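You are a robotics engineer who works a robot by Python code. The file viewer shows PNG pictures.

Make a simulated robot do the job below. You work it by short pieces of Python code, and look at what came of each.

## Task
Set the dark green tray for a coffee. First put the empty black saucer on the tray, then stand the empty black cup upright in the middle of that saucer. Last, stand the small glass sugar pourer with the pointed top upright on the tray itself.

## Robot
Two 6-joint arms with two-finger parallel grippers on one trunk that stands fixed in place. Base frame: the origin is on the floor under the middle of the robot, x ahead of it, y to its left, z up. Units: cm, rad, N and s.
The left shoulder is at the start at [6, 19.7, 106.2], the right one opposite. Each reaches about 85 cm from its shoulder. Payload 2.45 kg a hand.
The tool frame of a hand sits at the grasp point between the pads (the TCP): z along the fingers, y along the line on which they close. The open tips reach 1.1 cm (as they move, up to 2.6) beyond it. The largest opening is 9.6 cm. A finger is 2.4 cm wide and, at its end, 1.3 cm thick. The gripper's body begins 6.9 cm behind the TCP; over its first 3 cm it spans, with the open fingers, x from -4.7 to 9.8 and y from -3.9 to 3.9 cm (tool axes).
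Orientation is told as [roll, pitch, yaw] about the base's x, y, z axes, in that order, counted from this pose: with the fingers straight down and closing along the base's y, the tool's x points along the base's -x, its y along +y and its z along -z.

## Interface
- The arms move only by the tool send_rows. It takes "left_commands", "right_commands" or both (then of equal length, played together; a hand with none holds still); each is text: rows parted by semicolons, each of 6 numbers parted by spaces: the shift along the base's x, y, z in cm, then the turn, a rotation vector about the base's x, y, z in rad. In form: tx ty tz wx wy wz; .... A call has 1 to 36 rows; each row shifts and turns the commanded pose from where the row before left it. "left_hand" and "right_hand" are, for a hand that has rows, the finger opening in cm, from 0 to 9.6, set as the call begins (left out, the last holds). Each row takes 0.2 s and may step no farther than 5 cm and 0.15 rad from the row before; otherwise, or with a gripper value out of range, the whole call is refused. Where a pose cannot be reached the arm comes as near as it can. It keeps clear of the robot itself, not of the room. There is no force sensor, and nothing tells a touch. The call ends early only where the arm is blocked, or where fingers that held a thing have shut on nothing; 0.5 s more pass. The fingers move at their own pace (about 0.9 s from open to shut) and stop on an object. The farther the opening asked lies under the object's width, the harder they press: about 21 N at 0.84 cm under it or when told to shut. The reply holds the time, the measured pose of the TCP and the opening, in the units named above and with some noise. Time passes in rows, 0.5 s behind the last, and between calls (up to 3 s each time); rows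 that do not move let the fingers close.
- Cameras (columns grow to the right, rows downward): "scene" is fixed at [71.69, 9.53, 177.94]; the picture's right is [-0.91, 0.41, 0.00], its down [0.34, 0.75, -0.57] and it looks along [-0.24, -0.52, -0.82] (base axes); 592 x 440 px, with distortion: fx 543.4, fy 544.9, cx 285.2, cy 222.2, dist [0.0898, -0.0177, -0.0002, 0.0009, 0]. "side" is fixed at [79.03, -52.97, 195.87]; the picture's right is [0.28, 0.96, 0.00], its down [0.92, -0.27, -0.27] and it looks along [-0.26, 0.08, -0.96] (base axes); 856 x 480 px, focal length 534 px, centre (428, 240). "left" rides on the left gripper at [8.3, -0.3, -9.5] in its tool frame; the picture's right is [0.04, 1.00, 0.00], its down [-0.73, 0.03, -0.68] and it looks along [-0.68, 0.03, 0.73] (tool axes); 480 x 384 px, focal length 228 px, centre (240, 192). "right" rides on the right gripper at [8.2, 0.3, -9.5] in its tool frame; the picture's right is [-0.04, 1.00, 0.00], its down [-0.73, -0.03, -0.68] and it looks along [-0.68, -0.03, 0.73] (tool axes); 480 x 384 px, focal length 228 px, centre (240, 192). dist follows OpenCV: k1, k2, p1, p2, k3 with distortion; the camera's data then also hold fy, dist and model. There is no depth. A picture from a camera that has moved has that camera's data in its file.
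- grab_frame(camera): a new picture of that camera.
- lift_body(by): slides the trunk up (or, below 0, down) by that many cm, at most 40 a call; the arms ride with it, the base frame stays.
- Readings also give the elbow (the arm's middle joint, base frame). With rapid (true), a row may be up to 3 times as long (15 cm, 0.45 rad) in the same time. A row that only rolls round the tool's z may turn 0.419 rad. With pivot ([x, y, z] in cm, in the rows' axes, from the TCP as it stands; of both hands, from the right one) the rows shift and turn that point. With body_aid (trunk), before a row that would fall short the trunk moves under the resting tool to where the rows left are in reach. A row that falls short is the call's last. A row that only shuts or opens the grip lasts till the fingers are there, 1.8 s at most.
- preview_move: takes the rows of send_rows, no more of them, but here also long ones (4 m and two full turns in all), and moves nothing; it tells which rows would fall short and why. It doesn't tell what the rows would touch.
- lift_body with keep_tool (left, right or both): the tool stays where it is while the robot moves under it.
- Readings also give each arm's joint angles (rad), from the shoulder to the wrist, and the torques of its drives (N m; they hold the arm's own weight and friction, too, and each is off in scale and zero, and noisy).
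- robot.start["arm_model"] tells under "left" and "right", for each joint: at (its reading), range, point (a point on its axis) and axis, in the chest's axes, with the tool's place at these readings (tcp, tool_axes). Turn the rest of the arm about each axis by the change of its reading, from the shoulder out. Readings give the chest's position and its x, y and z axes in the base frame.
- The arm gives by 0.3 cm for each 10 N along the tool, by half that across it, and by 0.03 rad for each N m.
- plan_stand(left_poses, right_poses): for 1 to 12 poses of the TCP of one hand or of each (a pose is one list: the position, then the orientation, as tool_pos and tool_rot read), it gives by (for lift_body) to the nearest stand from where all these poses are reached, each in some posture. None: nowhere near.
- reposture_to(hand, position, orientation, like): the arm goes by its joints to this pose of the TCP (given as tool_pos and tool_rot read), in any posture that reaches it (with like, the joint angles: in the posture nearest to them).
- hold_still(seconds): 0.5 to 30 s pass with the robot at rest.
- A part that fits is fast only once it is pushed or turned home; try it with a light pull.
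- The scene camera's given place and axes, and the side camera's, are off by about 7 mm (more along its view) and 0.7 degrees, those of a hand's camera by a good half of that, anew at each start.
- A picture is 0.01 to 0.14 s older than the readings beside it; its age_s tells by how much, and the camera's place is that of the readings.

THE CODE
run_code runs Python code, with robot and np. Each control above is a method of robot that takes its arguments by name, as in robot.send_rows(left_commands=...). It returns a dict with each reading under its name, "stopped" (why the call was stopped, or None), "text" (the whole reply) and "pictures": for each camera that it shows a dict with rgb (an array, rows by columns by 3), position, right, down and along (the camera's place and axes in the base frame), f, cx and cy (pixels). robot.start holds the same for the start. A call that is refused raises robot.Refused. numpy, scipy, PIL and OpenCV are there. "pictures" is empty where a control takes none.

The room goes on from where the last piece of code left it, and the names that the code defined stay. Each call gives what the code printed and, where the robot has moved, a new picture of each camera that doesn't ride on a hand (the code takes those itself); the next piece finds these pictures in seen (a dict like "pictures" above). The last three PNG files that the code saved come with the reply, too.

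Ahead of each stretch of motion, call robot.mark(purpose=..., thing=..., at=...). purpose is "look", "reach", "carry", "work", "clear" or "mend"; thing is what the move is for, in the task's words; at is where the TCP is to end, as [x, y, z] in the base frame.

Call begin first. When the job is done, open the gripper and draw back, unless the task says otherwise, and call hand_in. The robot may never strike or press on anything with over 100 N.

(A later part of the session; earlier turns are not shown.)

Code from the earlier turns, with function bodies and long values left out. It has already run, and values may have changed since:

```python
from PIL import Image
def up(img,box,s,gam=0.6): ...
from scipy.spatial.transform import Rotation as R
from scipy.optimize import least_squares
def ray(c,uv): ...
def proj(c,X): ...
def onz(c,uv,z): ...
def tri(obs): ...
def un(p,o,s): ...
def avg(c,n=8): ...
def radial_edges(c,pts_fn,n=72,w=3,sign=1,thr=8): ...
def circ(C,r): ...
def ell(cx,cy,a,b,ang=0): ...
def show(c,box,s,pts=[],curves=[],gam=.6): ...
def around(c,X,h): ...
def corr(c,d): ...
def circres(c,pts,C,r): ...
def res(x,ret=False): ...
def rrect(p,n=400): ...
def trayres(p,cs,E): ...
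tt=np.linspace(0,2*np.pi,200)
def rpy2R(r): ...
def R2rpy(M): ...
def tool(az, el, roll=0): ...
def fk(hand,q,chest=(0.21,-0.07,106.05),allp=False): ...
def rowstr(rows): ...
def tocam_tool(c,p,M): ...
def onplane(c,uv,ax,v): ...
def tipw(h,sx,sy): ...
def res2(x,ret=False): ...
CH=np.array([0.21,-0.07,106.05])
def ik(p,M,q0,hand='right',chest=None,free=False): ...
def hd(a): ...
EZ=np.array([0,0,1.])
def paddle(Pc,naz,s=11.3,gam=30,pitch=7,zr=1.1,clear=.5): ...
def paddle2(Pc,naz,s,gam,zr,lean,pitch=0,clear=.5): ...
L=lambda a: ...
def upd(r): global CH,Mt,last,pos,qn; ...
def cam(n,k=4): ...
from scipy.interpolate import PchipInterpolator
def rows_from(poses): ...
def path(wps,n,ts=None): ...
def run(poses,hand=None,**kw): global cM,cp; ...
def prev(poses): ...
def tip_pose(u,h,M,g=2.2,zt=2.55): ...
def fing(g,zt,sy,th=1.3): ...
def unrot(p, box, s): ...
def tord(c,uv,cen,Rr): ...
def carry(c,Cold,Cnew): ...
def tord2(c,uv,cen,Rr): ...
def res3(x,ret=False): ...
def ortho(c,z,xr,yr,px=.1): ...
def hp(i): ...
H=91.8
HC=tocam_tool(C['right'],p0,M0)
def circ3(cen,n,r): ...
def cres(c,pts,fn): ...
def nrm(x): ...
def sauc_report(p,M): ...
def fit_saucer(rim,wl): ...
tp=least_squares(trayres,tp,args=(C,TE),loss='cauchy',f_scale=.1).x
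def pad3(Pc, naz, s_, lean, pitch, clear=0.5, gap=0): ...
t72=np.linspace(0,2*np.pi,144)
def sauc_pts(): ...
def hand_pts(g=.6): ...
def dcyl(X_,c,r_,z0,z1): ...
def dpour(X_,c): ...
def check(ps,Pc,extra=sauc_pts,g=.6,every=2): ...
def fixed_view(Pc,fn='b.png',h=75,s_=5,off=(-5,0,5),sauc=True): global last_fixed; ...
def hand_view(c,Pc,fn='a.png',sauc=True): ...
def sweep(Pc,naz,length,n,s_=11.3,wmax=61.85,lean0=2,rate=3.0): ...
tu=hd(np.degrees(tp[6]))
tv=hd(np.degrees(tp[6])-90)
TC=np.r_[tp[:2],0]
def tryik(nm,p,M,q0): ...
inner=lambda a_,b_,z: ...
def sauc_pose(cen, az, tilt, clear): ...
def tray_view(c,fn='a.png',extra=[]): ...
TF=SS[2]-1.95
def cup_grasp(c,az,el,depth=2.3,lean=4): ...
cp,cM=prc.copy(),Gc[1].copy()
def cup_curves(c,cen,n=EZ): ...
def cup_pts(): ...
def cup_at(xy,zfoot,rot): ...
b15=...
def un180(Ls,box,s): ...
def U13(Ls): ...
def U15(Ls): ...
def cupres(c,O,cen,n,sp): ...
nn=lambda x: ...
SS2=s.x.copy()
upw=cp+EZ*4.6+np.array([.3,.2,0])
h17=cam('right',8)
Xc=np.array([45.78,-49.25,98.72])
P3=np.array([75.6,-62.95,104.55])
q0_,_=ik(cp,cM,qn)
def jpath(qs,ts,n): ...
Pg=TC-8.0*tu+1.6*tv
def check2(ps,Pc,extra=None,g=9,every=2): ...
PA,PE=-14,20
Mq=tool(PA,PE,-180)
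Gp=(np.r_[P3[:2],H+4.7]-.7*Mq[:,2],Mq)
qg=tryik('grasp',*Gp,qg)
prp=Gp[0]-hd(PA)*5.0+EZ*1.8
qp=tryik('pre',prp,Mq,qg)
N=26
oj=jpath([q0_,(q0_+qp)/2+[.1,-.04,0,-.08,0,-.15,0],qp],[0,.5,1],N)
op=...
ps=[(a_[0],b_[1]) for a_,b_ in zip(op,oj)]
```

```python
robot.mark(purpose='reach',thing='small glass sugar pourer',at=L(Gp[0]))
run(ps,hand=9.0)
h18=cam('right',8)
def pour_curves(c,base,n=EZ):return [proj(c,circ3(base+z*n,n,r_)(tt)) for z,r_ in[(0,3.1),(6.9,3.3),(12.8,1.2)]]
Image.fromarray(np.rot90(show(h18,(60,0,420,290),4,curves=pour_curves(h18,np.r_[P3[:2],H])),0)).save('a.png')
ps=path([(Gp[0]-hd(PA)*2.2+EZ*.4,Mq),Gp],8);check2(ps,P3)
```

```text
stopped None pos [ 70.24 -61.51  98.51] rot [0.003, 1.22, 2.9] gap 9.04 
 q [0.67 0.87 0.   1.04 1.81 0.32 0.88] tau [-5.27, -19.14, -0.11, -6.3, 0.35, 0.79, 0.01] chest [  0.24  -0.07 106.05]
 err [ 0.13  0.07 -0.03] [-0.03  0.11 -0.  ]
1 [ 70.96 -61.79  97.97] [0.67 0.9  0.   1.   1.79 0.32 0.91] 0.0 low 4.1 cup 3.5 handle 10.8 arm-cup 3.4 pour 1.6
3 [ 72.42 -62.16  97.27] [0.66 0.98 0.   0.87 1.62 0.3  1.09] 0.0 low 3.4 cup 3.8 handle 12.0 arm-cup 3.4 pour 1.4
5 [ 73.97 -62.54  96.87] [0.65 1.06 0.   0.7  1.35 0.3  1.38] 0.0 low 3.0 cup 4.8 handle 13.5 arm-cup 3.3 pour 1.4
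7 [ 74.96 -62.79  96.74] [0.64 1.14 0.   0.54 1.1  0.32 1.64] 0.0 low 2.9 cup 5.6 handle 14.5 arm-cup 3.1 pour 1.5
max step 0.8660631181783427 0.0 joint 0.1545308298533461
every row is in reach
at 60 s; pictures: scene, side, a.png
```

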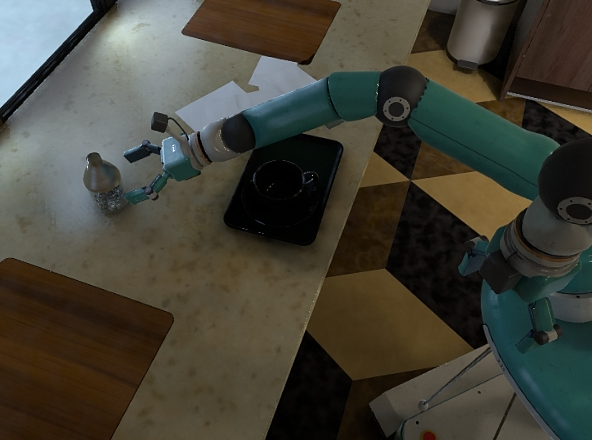

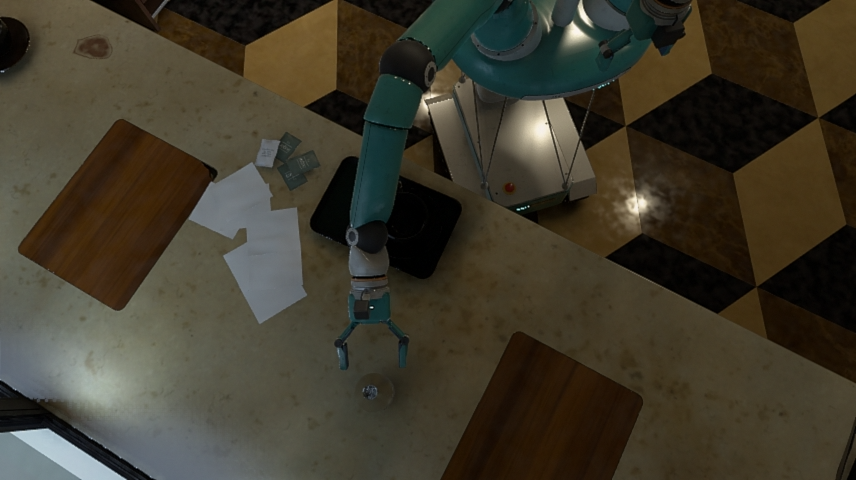

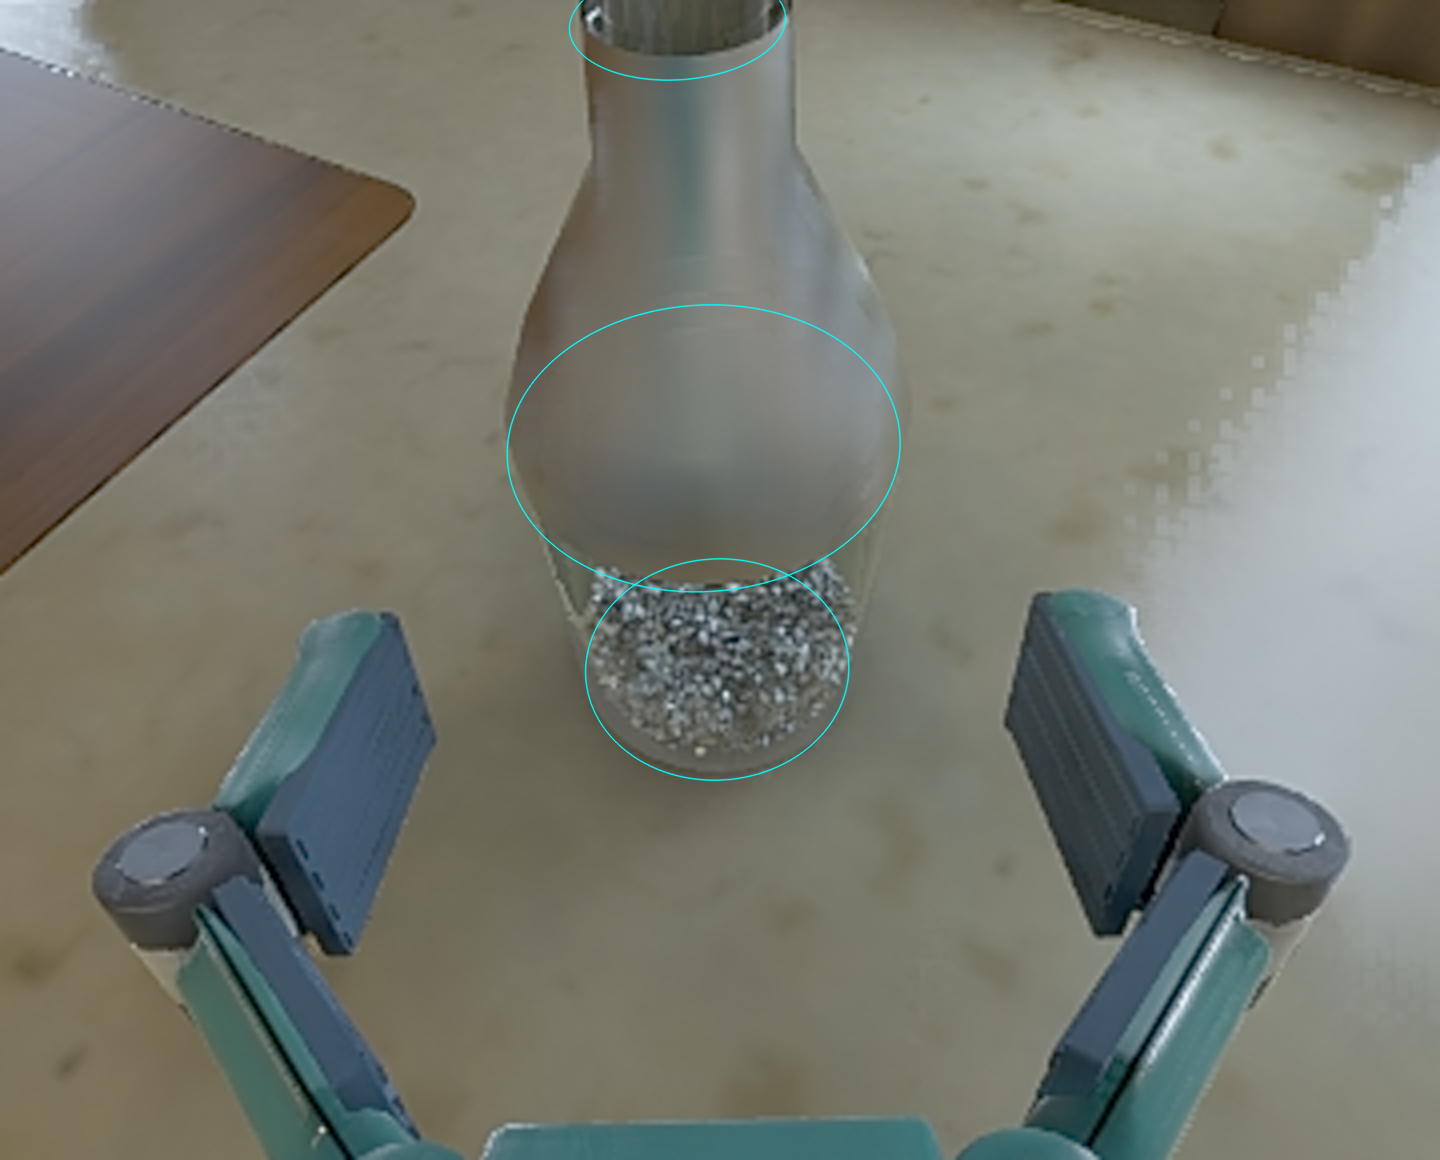

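```python
P3=np.array([75.68,-63.03,104.6]);Gp=(np.r_[P3[:2],H+4.8]-.6*Mq[:,2],Mq)
run(path([(Gp[0]-hd(PA)*2.2+EZ*.4,Mq),Gp],8))
if np.linalg.norm(pos-cp)<.5: run([(cp,cM)],hand=5.0)
h19=cam('right',6)
pb_t=Mt.T@(np.r_[P3[:2],H]-pos);pn_t=Mt.T@EZ;gz=pos[2]-H
Image.fromarray(show(h19,(60,0,420,330),3.5,curves=pour_curves(HC,pb_t,pn_t))).save('a.png')
ppts=np.vstack([circ3(pb_t+z*pn_t,pn_t,r_)(t72) for z,r_ in[(0,3.1),(3,3.15),(6.9,3.3)]])
def pour_at(xy,zb,az):
    M=tool(az,PE,-180);return np.r_[xy[:2],zb]-M@pb_t,M
Wt=pour_at(Pg,TF+.8,-10)
ps=path([pour_at([74.7,-63.1],H+2.6,-13),pour_at([57,-64.5],H+4.6,-8),pour_at(Pg+[1.2,-.7,0],H+4,-10),Wt],28,ts=[0,.13,.5,.86,1]);check2(ps,P3,extra=ppts,g=6.3)
print(Pg,'gap to saucer',np.linalg.norm((Pg-SS2)[:2])-10.55)
```

```text
stopped None pos [ 75.1  -62.87  96.71] rot [0.006, 1.22, 2.905] gap 9.04 
 q [0.64 1.19 0.   0.43 0.94 0.35 1.81] tau [-6.4, -21.6, -0.11, -7.29, 0.49, -0.22, 0.05] chest [  0.22  -0.07 106.05]
 err [-0.03  0.02 -0.1 ] [-0.09  0.12  0.12]
stopped None pos [ 75.1  -62.82  96.74] rot [0.005, 1.22, 2.903] gap 6.31 
 q [0.64 1.18 0.   0.44 0.95 0.35 1.8 ] tau [-5.79, -20.9, -0.07, -6.81, 0.38, -0.2, 0.05] chest [  0.24  -0.07 106.05]
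 err [-0.03  0.07 -0.07] [-0.07  0.12  0.06]
1 [ 75.04 -62.89  97.61] [0.64 1.14 0.   0.51 1.02 0.34 1.72] 0.0 low 0.9 cup 6.1 handle 14.7 arm-cup 3.8 pour -0.1
3 [ 74.61 -62.9   98.71] [0.64 1.09 0.   0.57 1.06 0.34 1.68] 0.0 low 2.0 cup 6.5 handle 14.6 arm-cup 4.9 pour -0.5
5 [ 73.75 -62.92  99.54] [0.65 1.03 0.   0.66 1.16 0.34 1.57] 0.0 low 2.8 cup 6.6 handle 14.2 arm-cup 5.7 pour -1.3
7 [ 71.26 -63.17 100.19] [0.68 0.93 0.   0.85 1.38 0.37 1.32] 0.0 low 3.4 cup 6.4 handle 12.8 arm-cup 6.3 pour -2.4
9 [ 66.9  -63.64 100.77] [0.74 0.79 0.   1.08 1.58 0.44 1.07] 0.0 low 4.0 cup 6.8 handle 11.1 arm-cup 6.7 pour 1.8
11 [ 61.51 -64.13 101.18] [0.83 0.67 0.   1.29 1.67 0.54 0.92] 0.0 low 4.4 cup 6.2 handle 10.8 arm-cup 8.2 pour 7.2
13 [ 56.39 -64.36 101.34] [0.91 0.57 0.   1.45 1.72 0.64 0.82] 0.0 low 4.6 cup 5.2 handle 11.0 arm-cup 10.4 pour 12.3
15 [ 51.34 -63.74 101.3 ] [0.99 0.48 0.   1.63 1.77 0.72 0.71] 0.0 low 4.6 cup 4.9 handle 8.9 arm-cup 12.8 pour 17.3
17 [ 46.12 -62.4  101.19] [1.08 0.38 0.   1.82 1.81 0.8  0.6 ] 0.0 low 4.4 cup 3.3 handle 7.7 arm-cup 15.8 pour 22.5
19 [ 41.98 -61.02 101.01] [1.16 0.31 0.   1.96 1.82 0.87 0.52] 0.0 low 4.3 cup 3.0 handle 5.7 arm-cup 18.5 pour 26.7
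21 [ 39.71 -60.1  100.78] [1.2  0.28 0.   2.03 1.82 0.91 0.48] 0.0 low 4.0 cup 2.8 handle 4.9 arm-cup 20.1 pour 29.0
23 [ 38.86 -59.69 100.06] [1.22 0.28 0.   2.06 1.83 0.94 0.44] 0.0 low 3.3 cup 2.8 handle 4.6 arm-cup 20.5 pour 29.8
25 [ 38.43 -59.44  98.83] [1.24 0.31 0.   2.07 1.85 0.96 0.4 ] 0.0 low 2.1 cup 2.6 handle 4.5 arm-cup 20.4 pour 30.2
27 [ 38.33 -59.32  97.94] [1.24 0.33 0.   2.08 1.86 0.97 0.37] 0.0 low 1.2 cup 2.5 handle 4.4 arm-cup 20.2 pour 30.3
max step 2.7687313911964226 0.013910961752939823 joint 0.14016437985987706
every row is in reach
[ 38.93 -59.48   0.  ] gap to saucer 1.8805887537615718
at 63 s; pictures: scene, side, a.png
```

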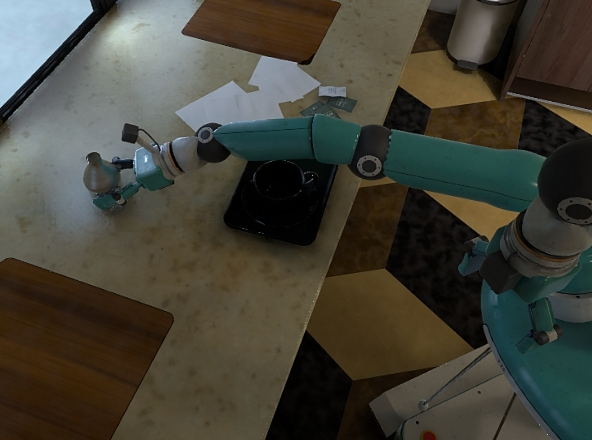

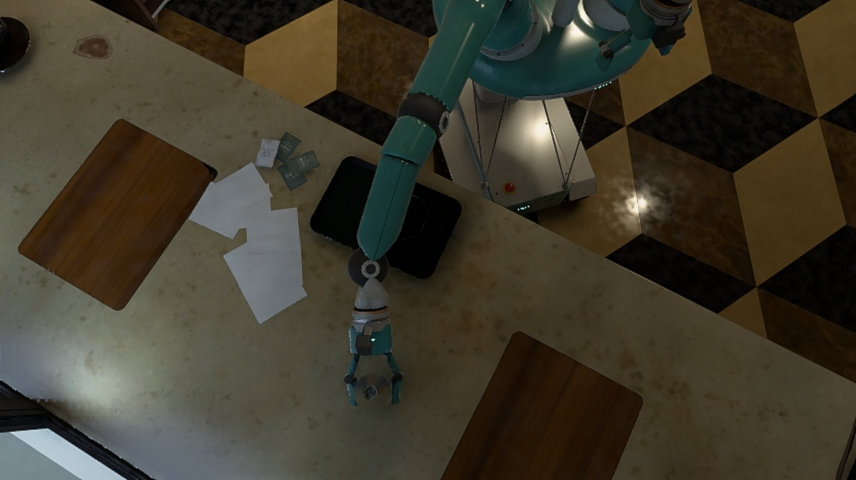

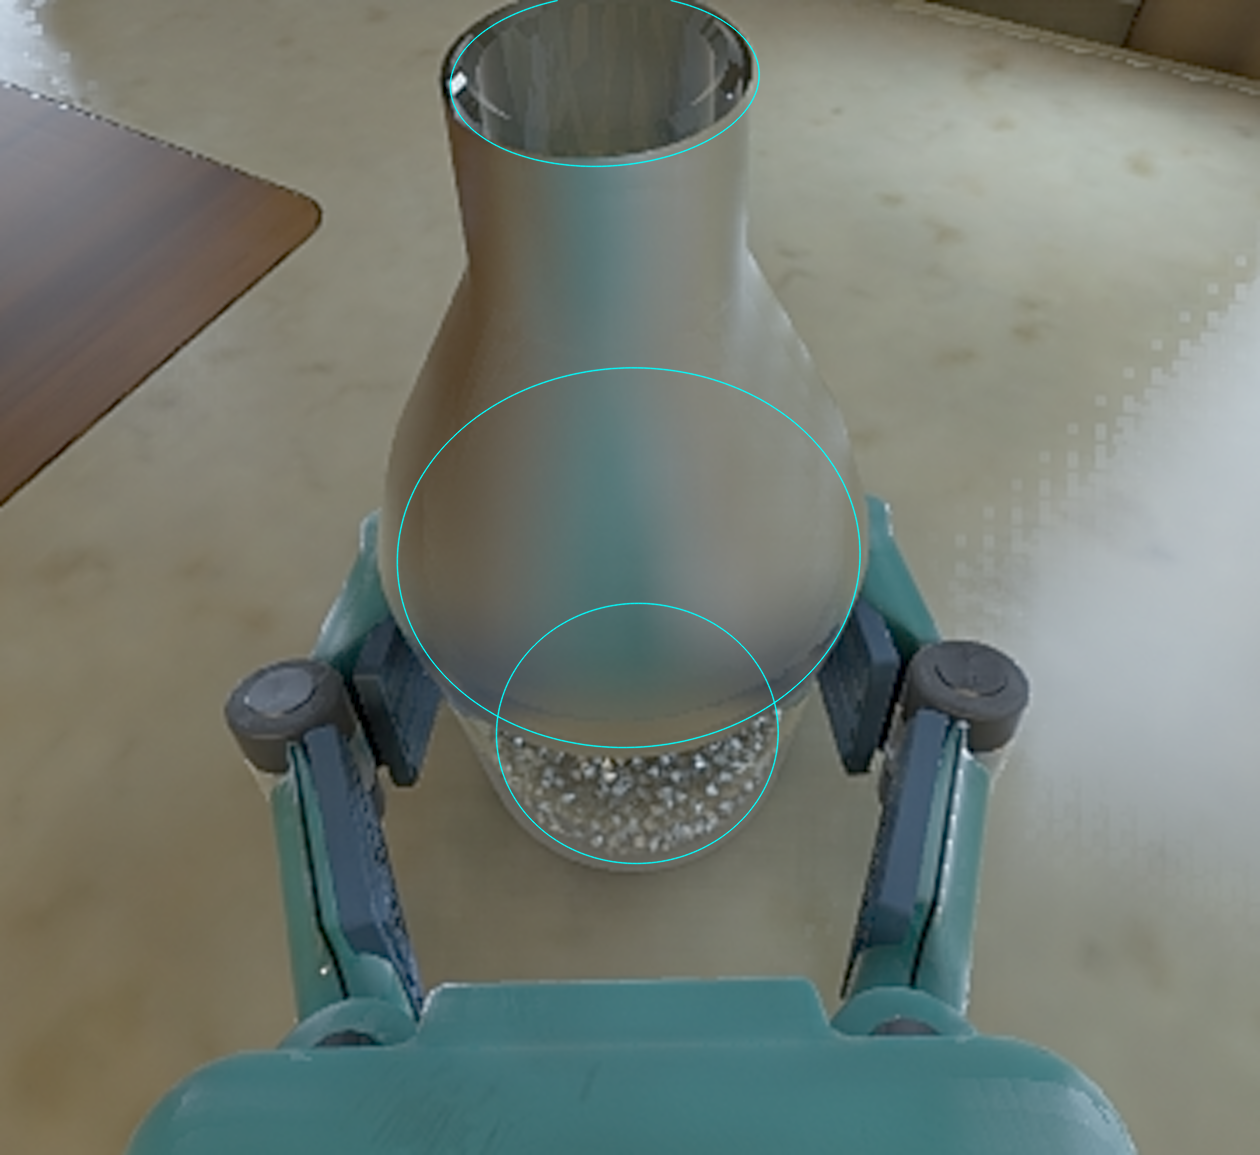

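```python
ps=path([pour_at([74.7,-63.1],H+2.6,-13),pour_at([57,-64.5],H+4.6,-8),pour_at(Pg+[1.2,-.7,0],H+4,-10),Wt],26,ts=[0,.11,.5,.87,1])
robot.mark(purpose='carry',thing='small glass sugar pourer',at=L(pour_at(Pg,TF,-10)[0]))
run(ps)
h20=cam('right',8)
Image.fromarray(show(h20,(0,0,480,384),3,curves=pour_curves(HC,pb_t,pn_t),gam=.5)).save('a.png')
F={n:cam(n,6) for n in('scene','side')}
Image.fromarray(np.hstack([show(F[n],around(F[n],TC+EZ*96,85),4.5,curves=pour_curves(F[n],pos+Mt@pb_t),gam=.45) for n in F])).save('b.png')
```

```text
stopped None pos [ 38.3  -59.28  97.92] rot [0.0, 1.22, 2.967] gap 6.31 
 q [1.24 0.33 0.   2.08 1.85 0.96 0.38] tau [-1.49, -15.38, -0.13, -4.04, 0.69, 1.77, 0.0] chest [  0.22  -0.09 106.05]
 err [-0.03  0.04 -0.02] [ 0.02  0.1  -0.  ]
at 69 s; pictures: scene, side, a.png, b.png
```

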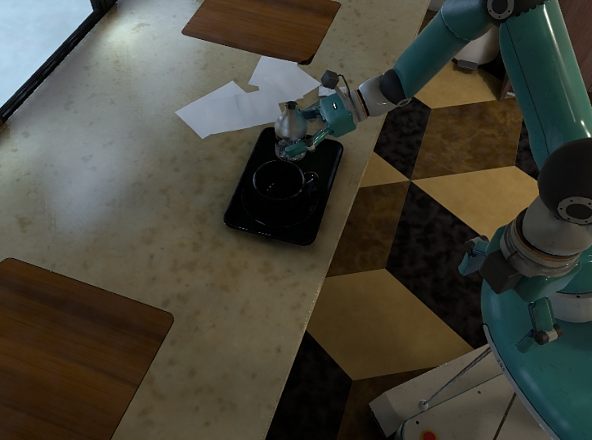

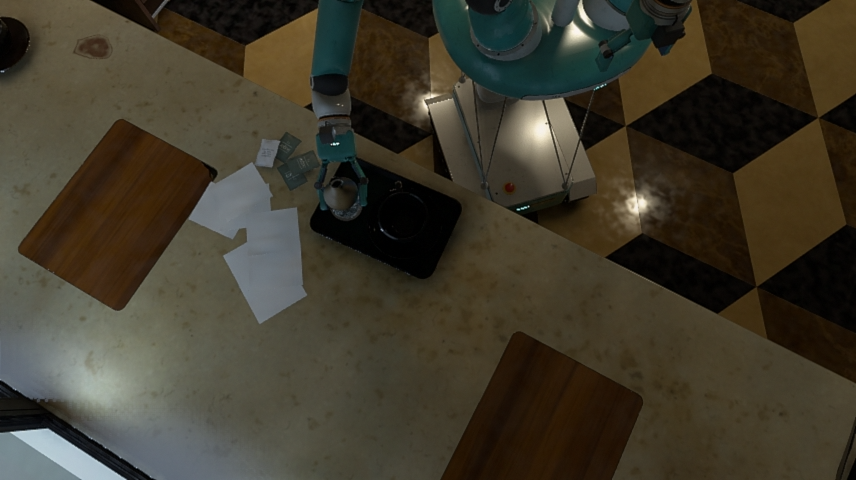

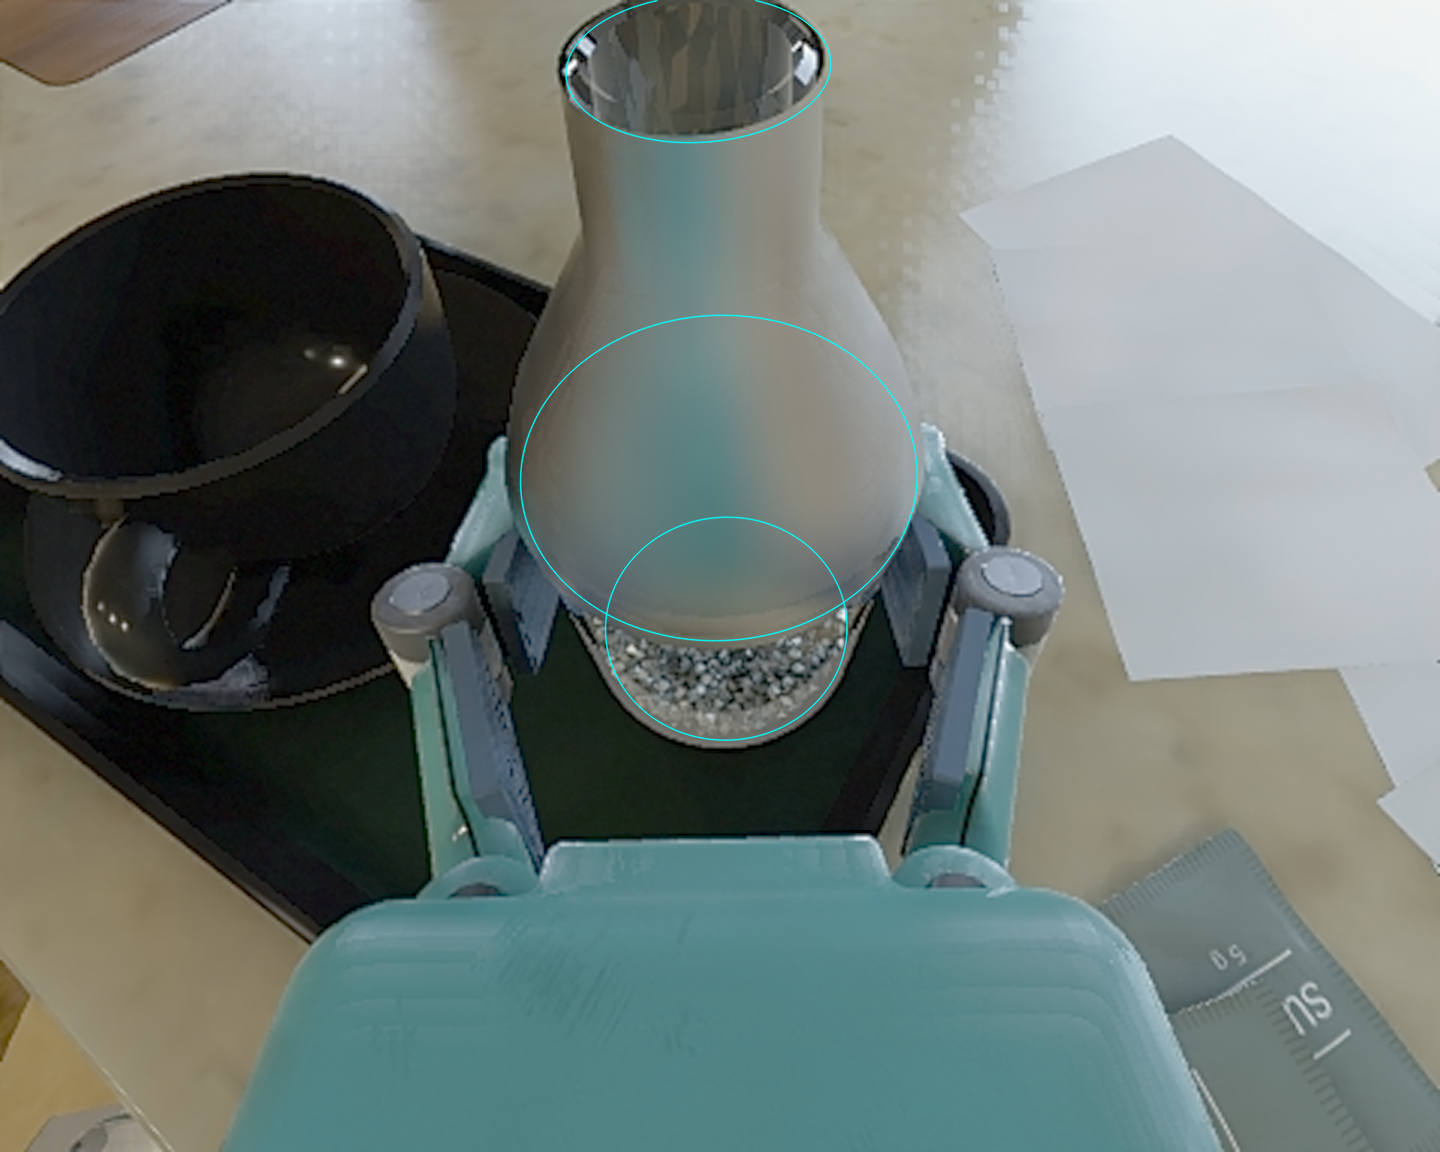

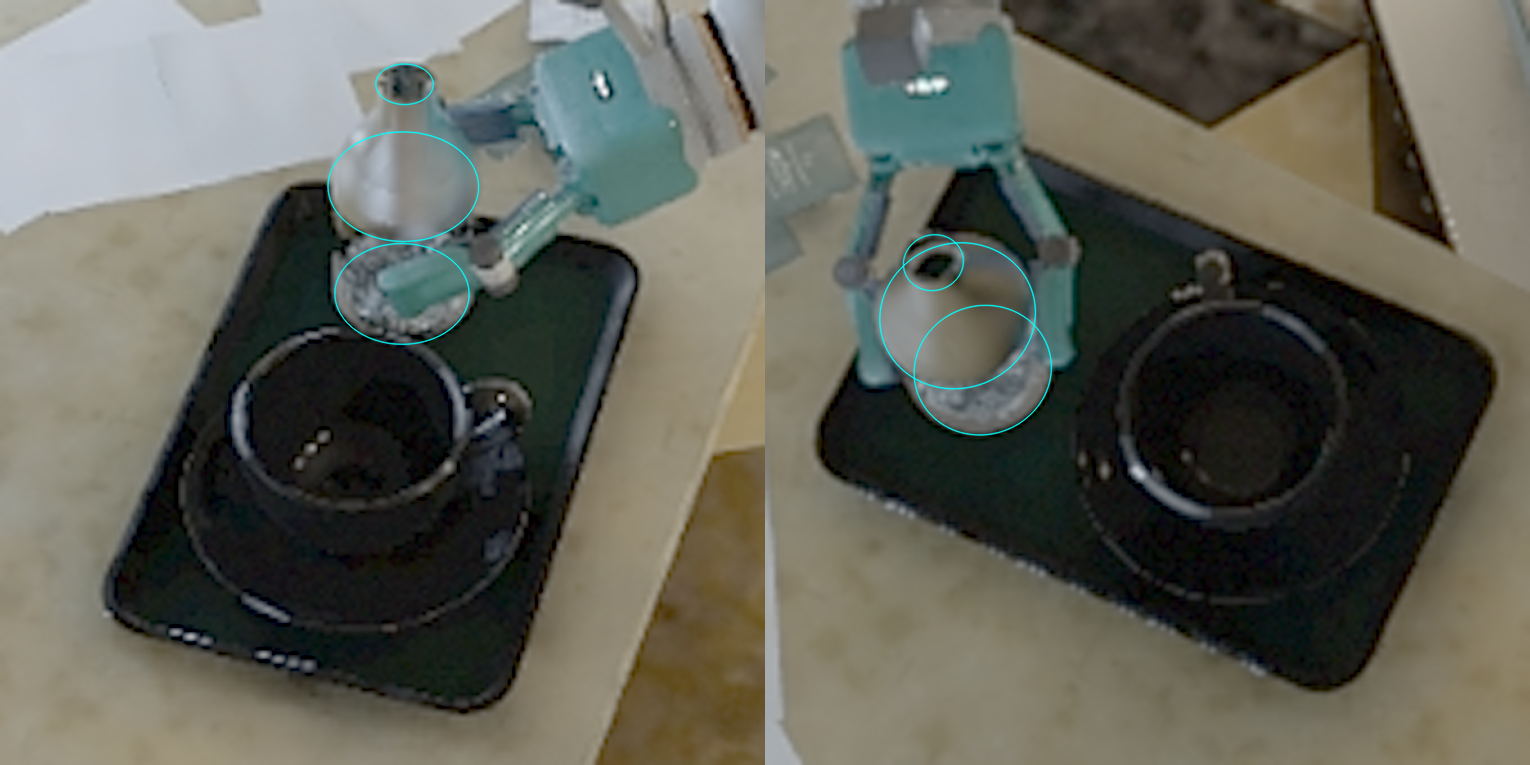

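```python
run(path([pour_at(Pg,TF-.17,-10)],4))
print('base',pos+Mt@pb_t)
out=cp-hd(-10)*11+EZ*12
ps=path([(cp-hd(-10)*5.5+EZ*2.6,cM),(out,tool(-10,30,-180))],13);check2(ps,Pg,g=8.2,every=3)
```

```text
stopped None pos [ 38.18 -59.25  97.14] rot [0.0, 1.222, 2.967] gap 6.31 
 q [1.24 0.35 0.   2.08 1.87 0.97 0.35] tau [-1.41, -13.76, -0.12, -3.66, 0.49, 1.46, 0.01] chest [  0.21  -0.08 106.05]
 err [-0.15  0.07  0.17] [-0.   -0.02 -0.  ]
base [ 38.78 -59.41  92.2 ]
2 [ 35.5  -58.82  97.98] [1.31 0.3  0.   2.13 1.81 1.02 0.36] 0.0 low 4.1 cup 3.3 handle 4.3 arm-cup 22.8 pour 0.8
5 [ 31.92 -58.19 100.49] [1.41 0.2  0.   2.18 1.71 1.07 0.43] 0.0 low 6.7 cup 6.4 handle 5.4 arm-cup 26.8 pour 2.6
8 [ 29.08 -57.69 104.48] [1.47 0.05 0.   2.18 1.53 1.05 0.63] 0.0 low 10.5 cup 10.2 handle 8.3 arm-cup 30.8 pour 6.1
11 [ 27.67 -57.44 108.24] [ 1.48 -0.08  0.    2.12  1.35  1.02  0.87] 0.0 low 14.1 cup 13.2 handle 11.4 arm-cup 33.9 pour 8.6
12 [ 27.49 -57.41 108.97] [ 1.48 -0.1   0.    2.11  1.32  1.02  0.92] 0.0 low 14.8 cup 13.7 handle 11.9 arm-cup 34.4 pour 9.0
max step 1.6682544734374745 0.03119039991145673 joint 0.08747964501148331
every row is in reach
at 70 s; pictures: scene, side
```

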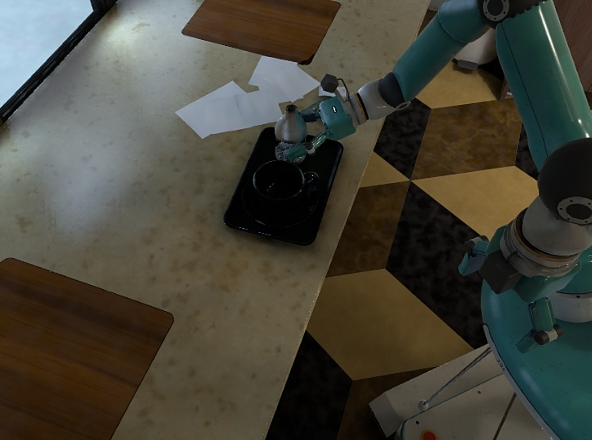

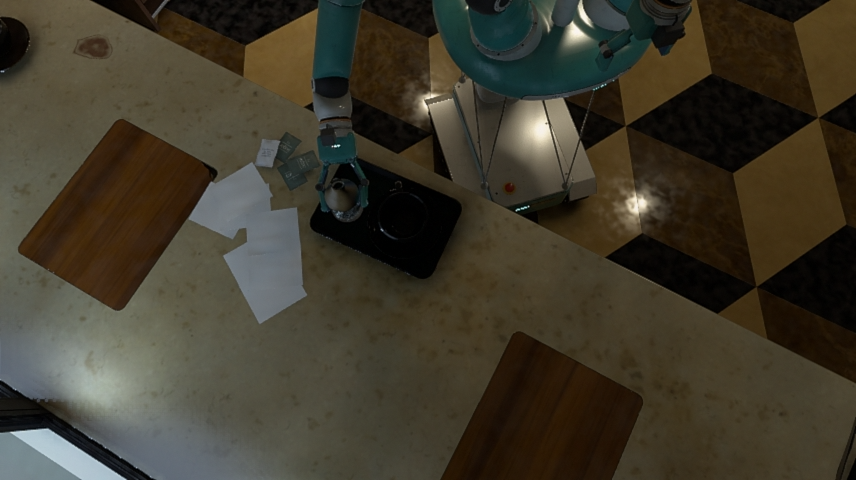

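```python
run([(cp-EZ*.1,cM)])
robot.mark(purpose='clear',thing='small glass sugar pourer',at=L(out))
run([(cp,cM)],hand=8.4)
run(path([(cp-hd(-10)*5.5+EZ*2.6,cM),(out,tool(-10,30,-180))],13))
F={n:cam(n,10) for n in('scene','side')};h21=cam('right',8)
def allc(c):return pour_curves(c,np.array([38.8,-59.42,TF]))[::2]+[proj(c,circ(SS2,7.4)(tt)),proj(c,circ([*SS2[:2],98.7],4.6)(tt)),proj(c,rrect(tp)(tt))]
Image.fromarray(np.vstack([np.hstack([show(F[n],around(F[n],TC+EZ*96,85),4.5,curves=allc(F[n]) if k else [],gam=.45) for n in F]) for k in(0,1)])).save('b.png')
Image.fromarray(show(h21,(0,0,480,384),3,gam=.5)).save('a.png')
```

```text
stopped None pos [ 38.19 -59.24  97.13] rot [0.004, 1.218, 2.97] gap 6.31 
 q [1.24 0.35 0.   2.07 1.87 0.97 0.35] tau [-1.85, -12.86, -0.1, -3.13, 0.3, 0.88, 0.03] chest [  0.19  -0.05 106.06]
 err [-0.14  0.08  0.26] [-0.04  0.22 -0.05]
stopped None pos [ 38.28 -59.38  96.92] rot [0.003, 1.218, 2.97] gap 8.4 
 q [1.24 0.35 0.   2.07 1.87 0.97 0.35] tau [-1.6, -13.78, -0.06, -3.43, 0.48, 1.38, -0.02] chest [  0.2   -0.06 106.05]
 err [-0.05 -0.06  0.05] [-0.02  0.22  0.01]
stopped None pos [ 27.42 -57.5  109.11] rot [-0.004, 1.048, 2.963] gap 8.4 
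 q [ 1.48 -0.1   0.    2.1   1.31  1.02  0.93] tau [-0.67, -10.36, 0.0, -5.46, 0.87, 0.71, 0.07] chest [  0.2   -0.06 106.05]
 err [-0.07 -0.09  0.14] [ 0.1  -0.07 -0.03]
at 74 s; pictures: scene, side, b.png, a.png
```

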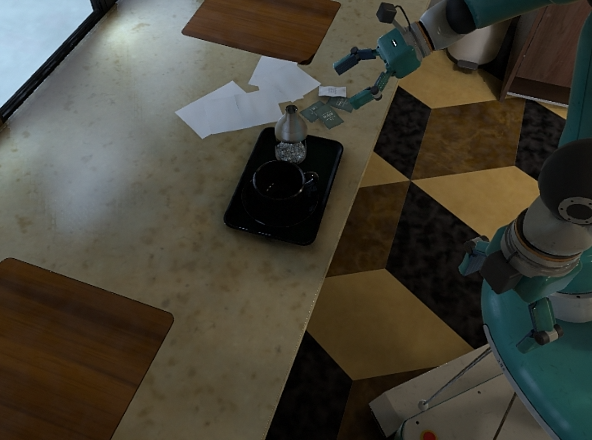

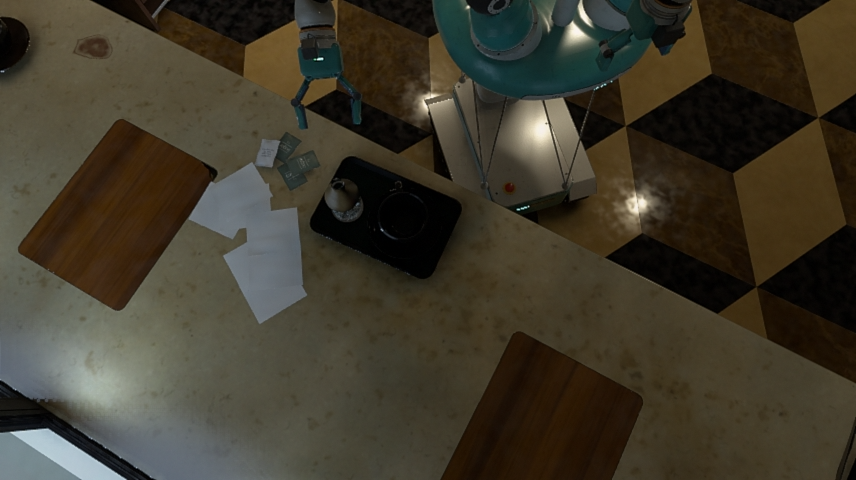

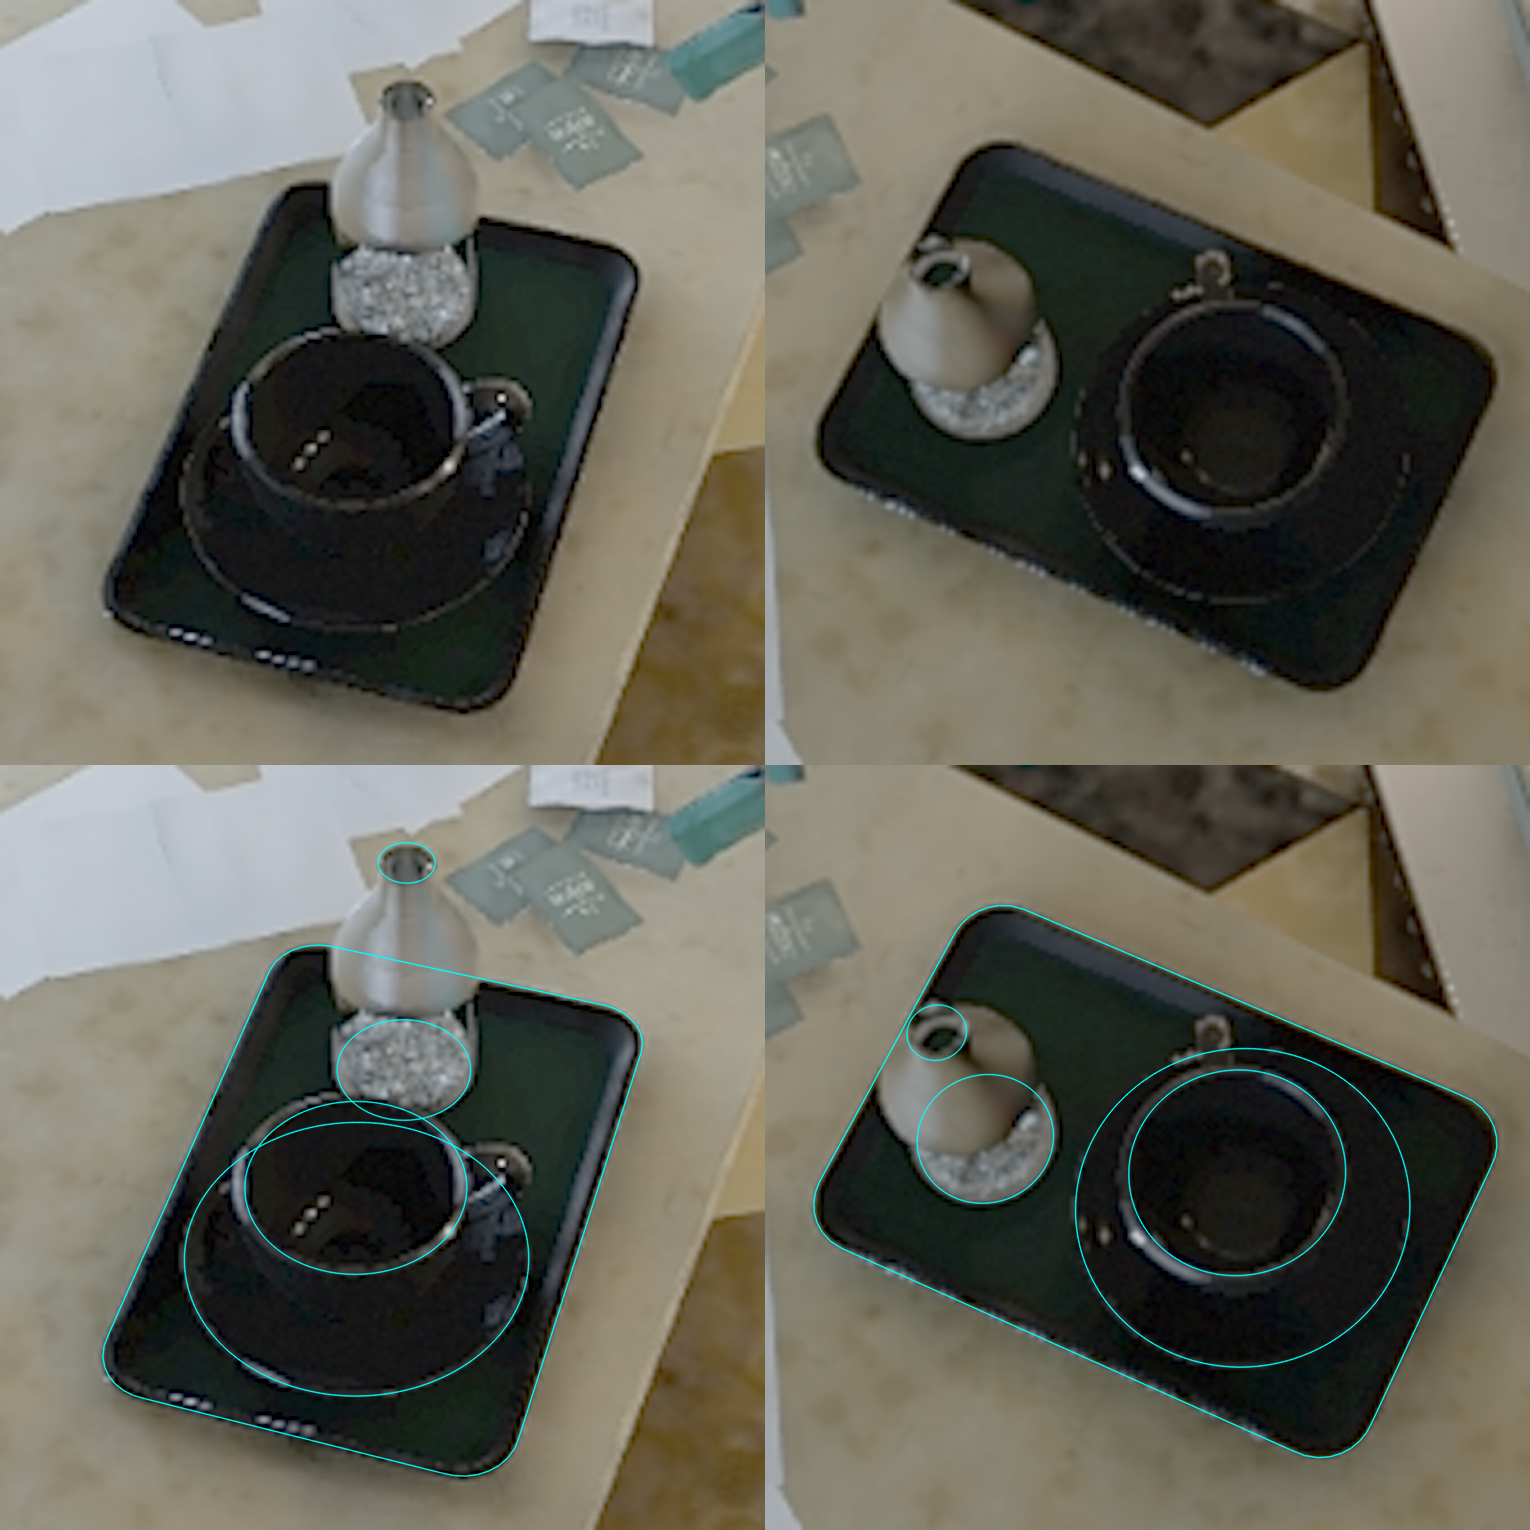

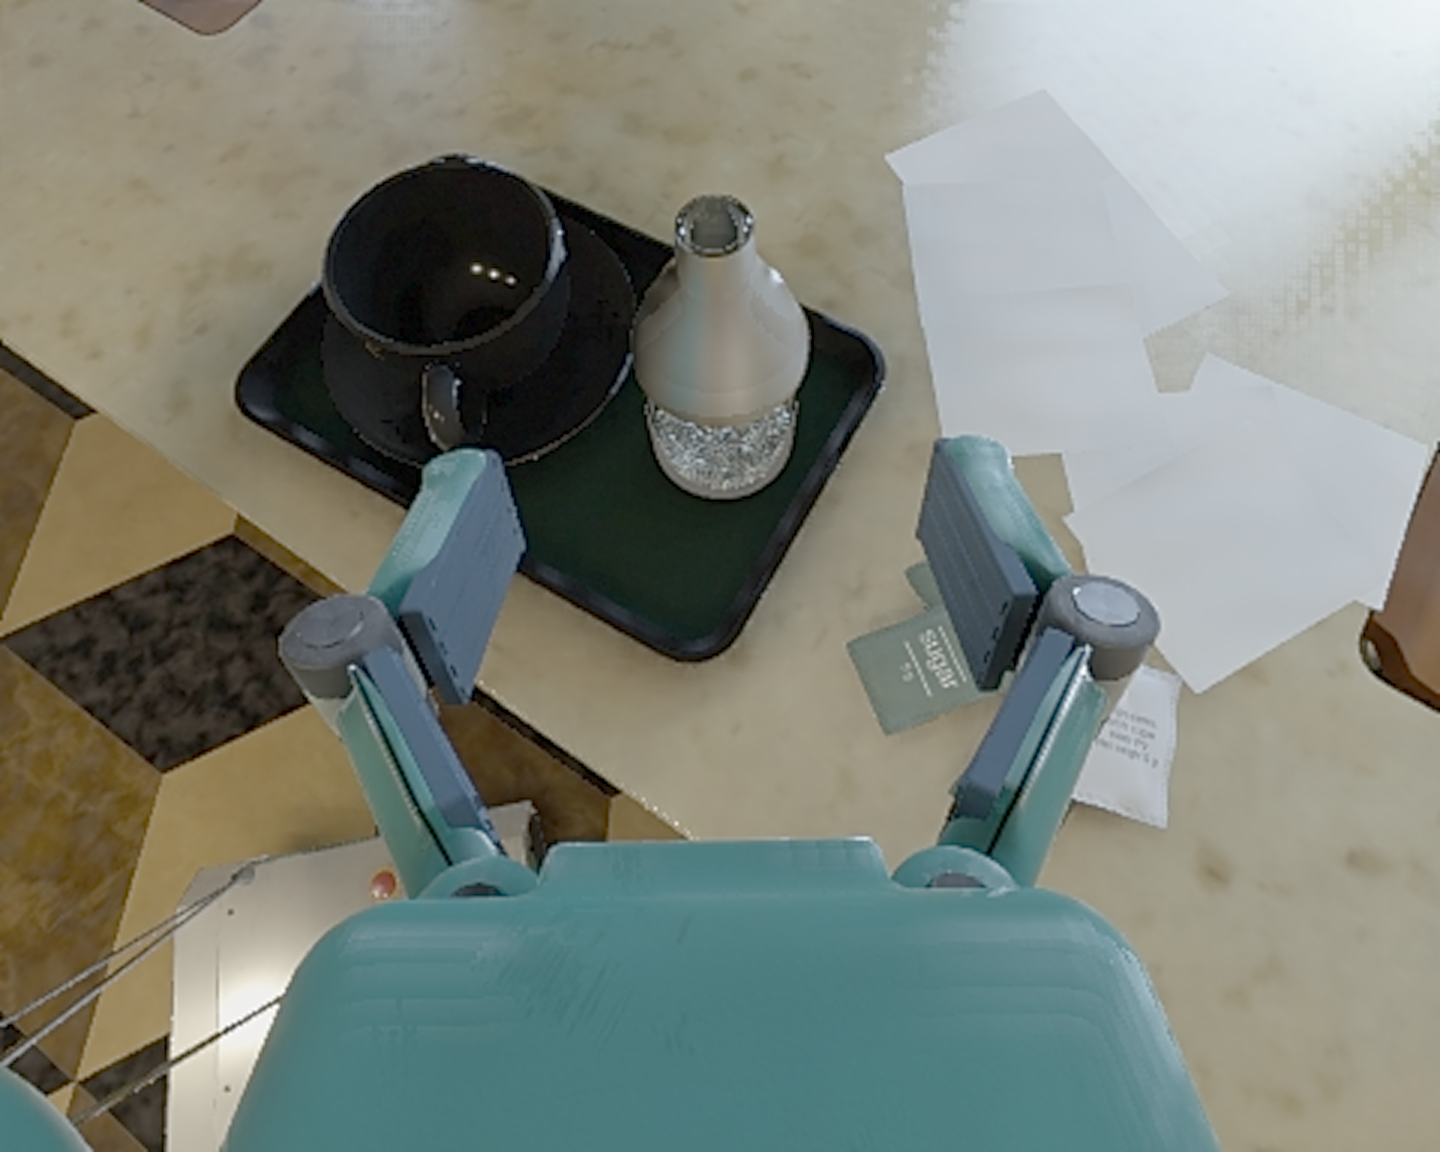

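```python
bs=around(F['scene'],TC+EZ*96,85);bd=around(F['side'],TC+EZ*96,85)
A=lambda Ls:np.array([un(p,bs[:2],4.5) for p in Ls]);B=lambda Ls:np.array([un((p[0]-765,p[1]),bd[:2],4.5) for p in Ls]);D=lambda Ls:np.array([un(p,(0,0),3) for p in Ls])
cup=[(F['scene'],A([(238,418),(290,345),(350,331),(462,415),(450,467),(350,508),(280,487)])),(F['side'],B([(1124,410),(1139,471),(1200,512),(1290,502),(1343,400),(1290,318),(1200,307)])),(h21,D([(326,268),(370,187),(460,164),(530,190),(560,245),(500,333),(420,350),(360,330)]))]
sau=[(F['scene'],A([(184,490),(265,607),(385,628),(528,505),(222,424)])),(F['side'],B([(1075,440),(1135,565),(1240,602),(1408,468),(1355,322)])),(h21,D([(322,362),(375,448),(540,455),(610,400),(634,300),(590,232)]))]
o=[]
for ob,r_,z in((cup,4.6,98.7),(sau,7.3,94.1)):
    s=least_squares(lambda x:np.concatenate([cres(c,u,circ3(x[:3],nn(x),x[5])) for c,u in ob]),[45.8,-49.2,z,0,0,r_]);o.append(s.x);print(s.x[:3],'tilt',np.degrees(s.x[3:5]),'r',s.x[5].round(2),np.std(s.fun).round(2))
print('off centre',np.linalg.norm((o[0]-o[1])[:2]))
```

```text
[ 45.87 -49.36  98.64] tilt [ 0.28 -1.88] r 4.72 0.47
[ 45.76 -49.14  93.9 ] tilt [-0.55 -1.53] r 7.4 0.48
off centre 0.2498120380118426
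at 74 s; pictures: none, as the robot has not moved
```

Request:
hand_in()

```text
Handed in.
```

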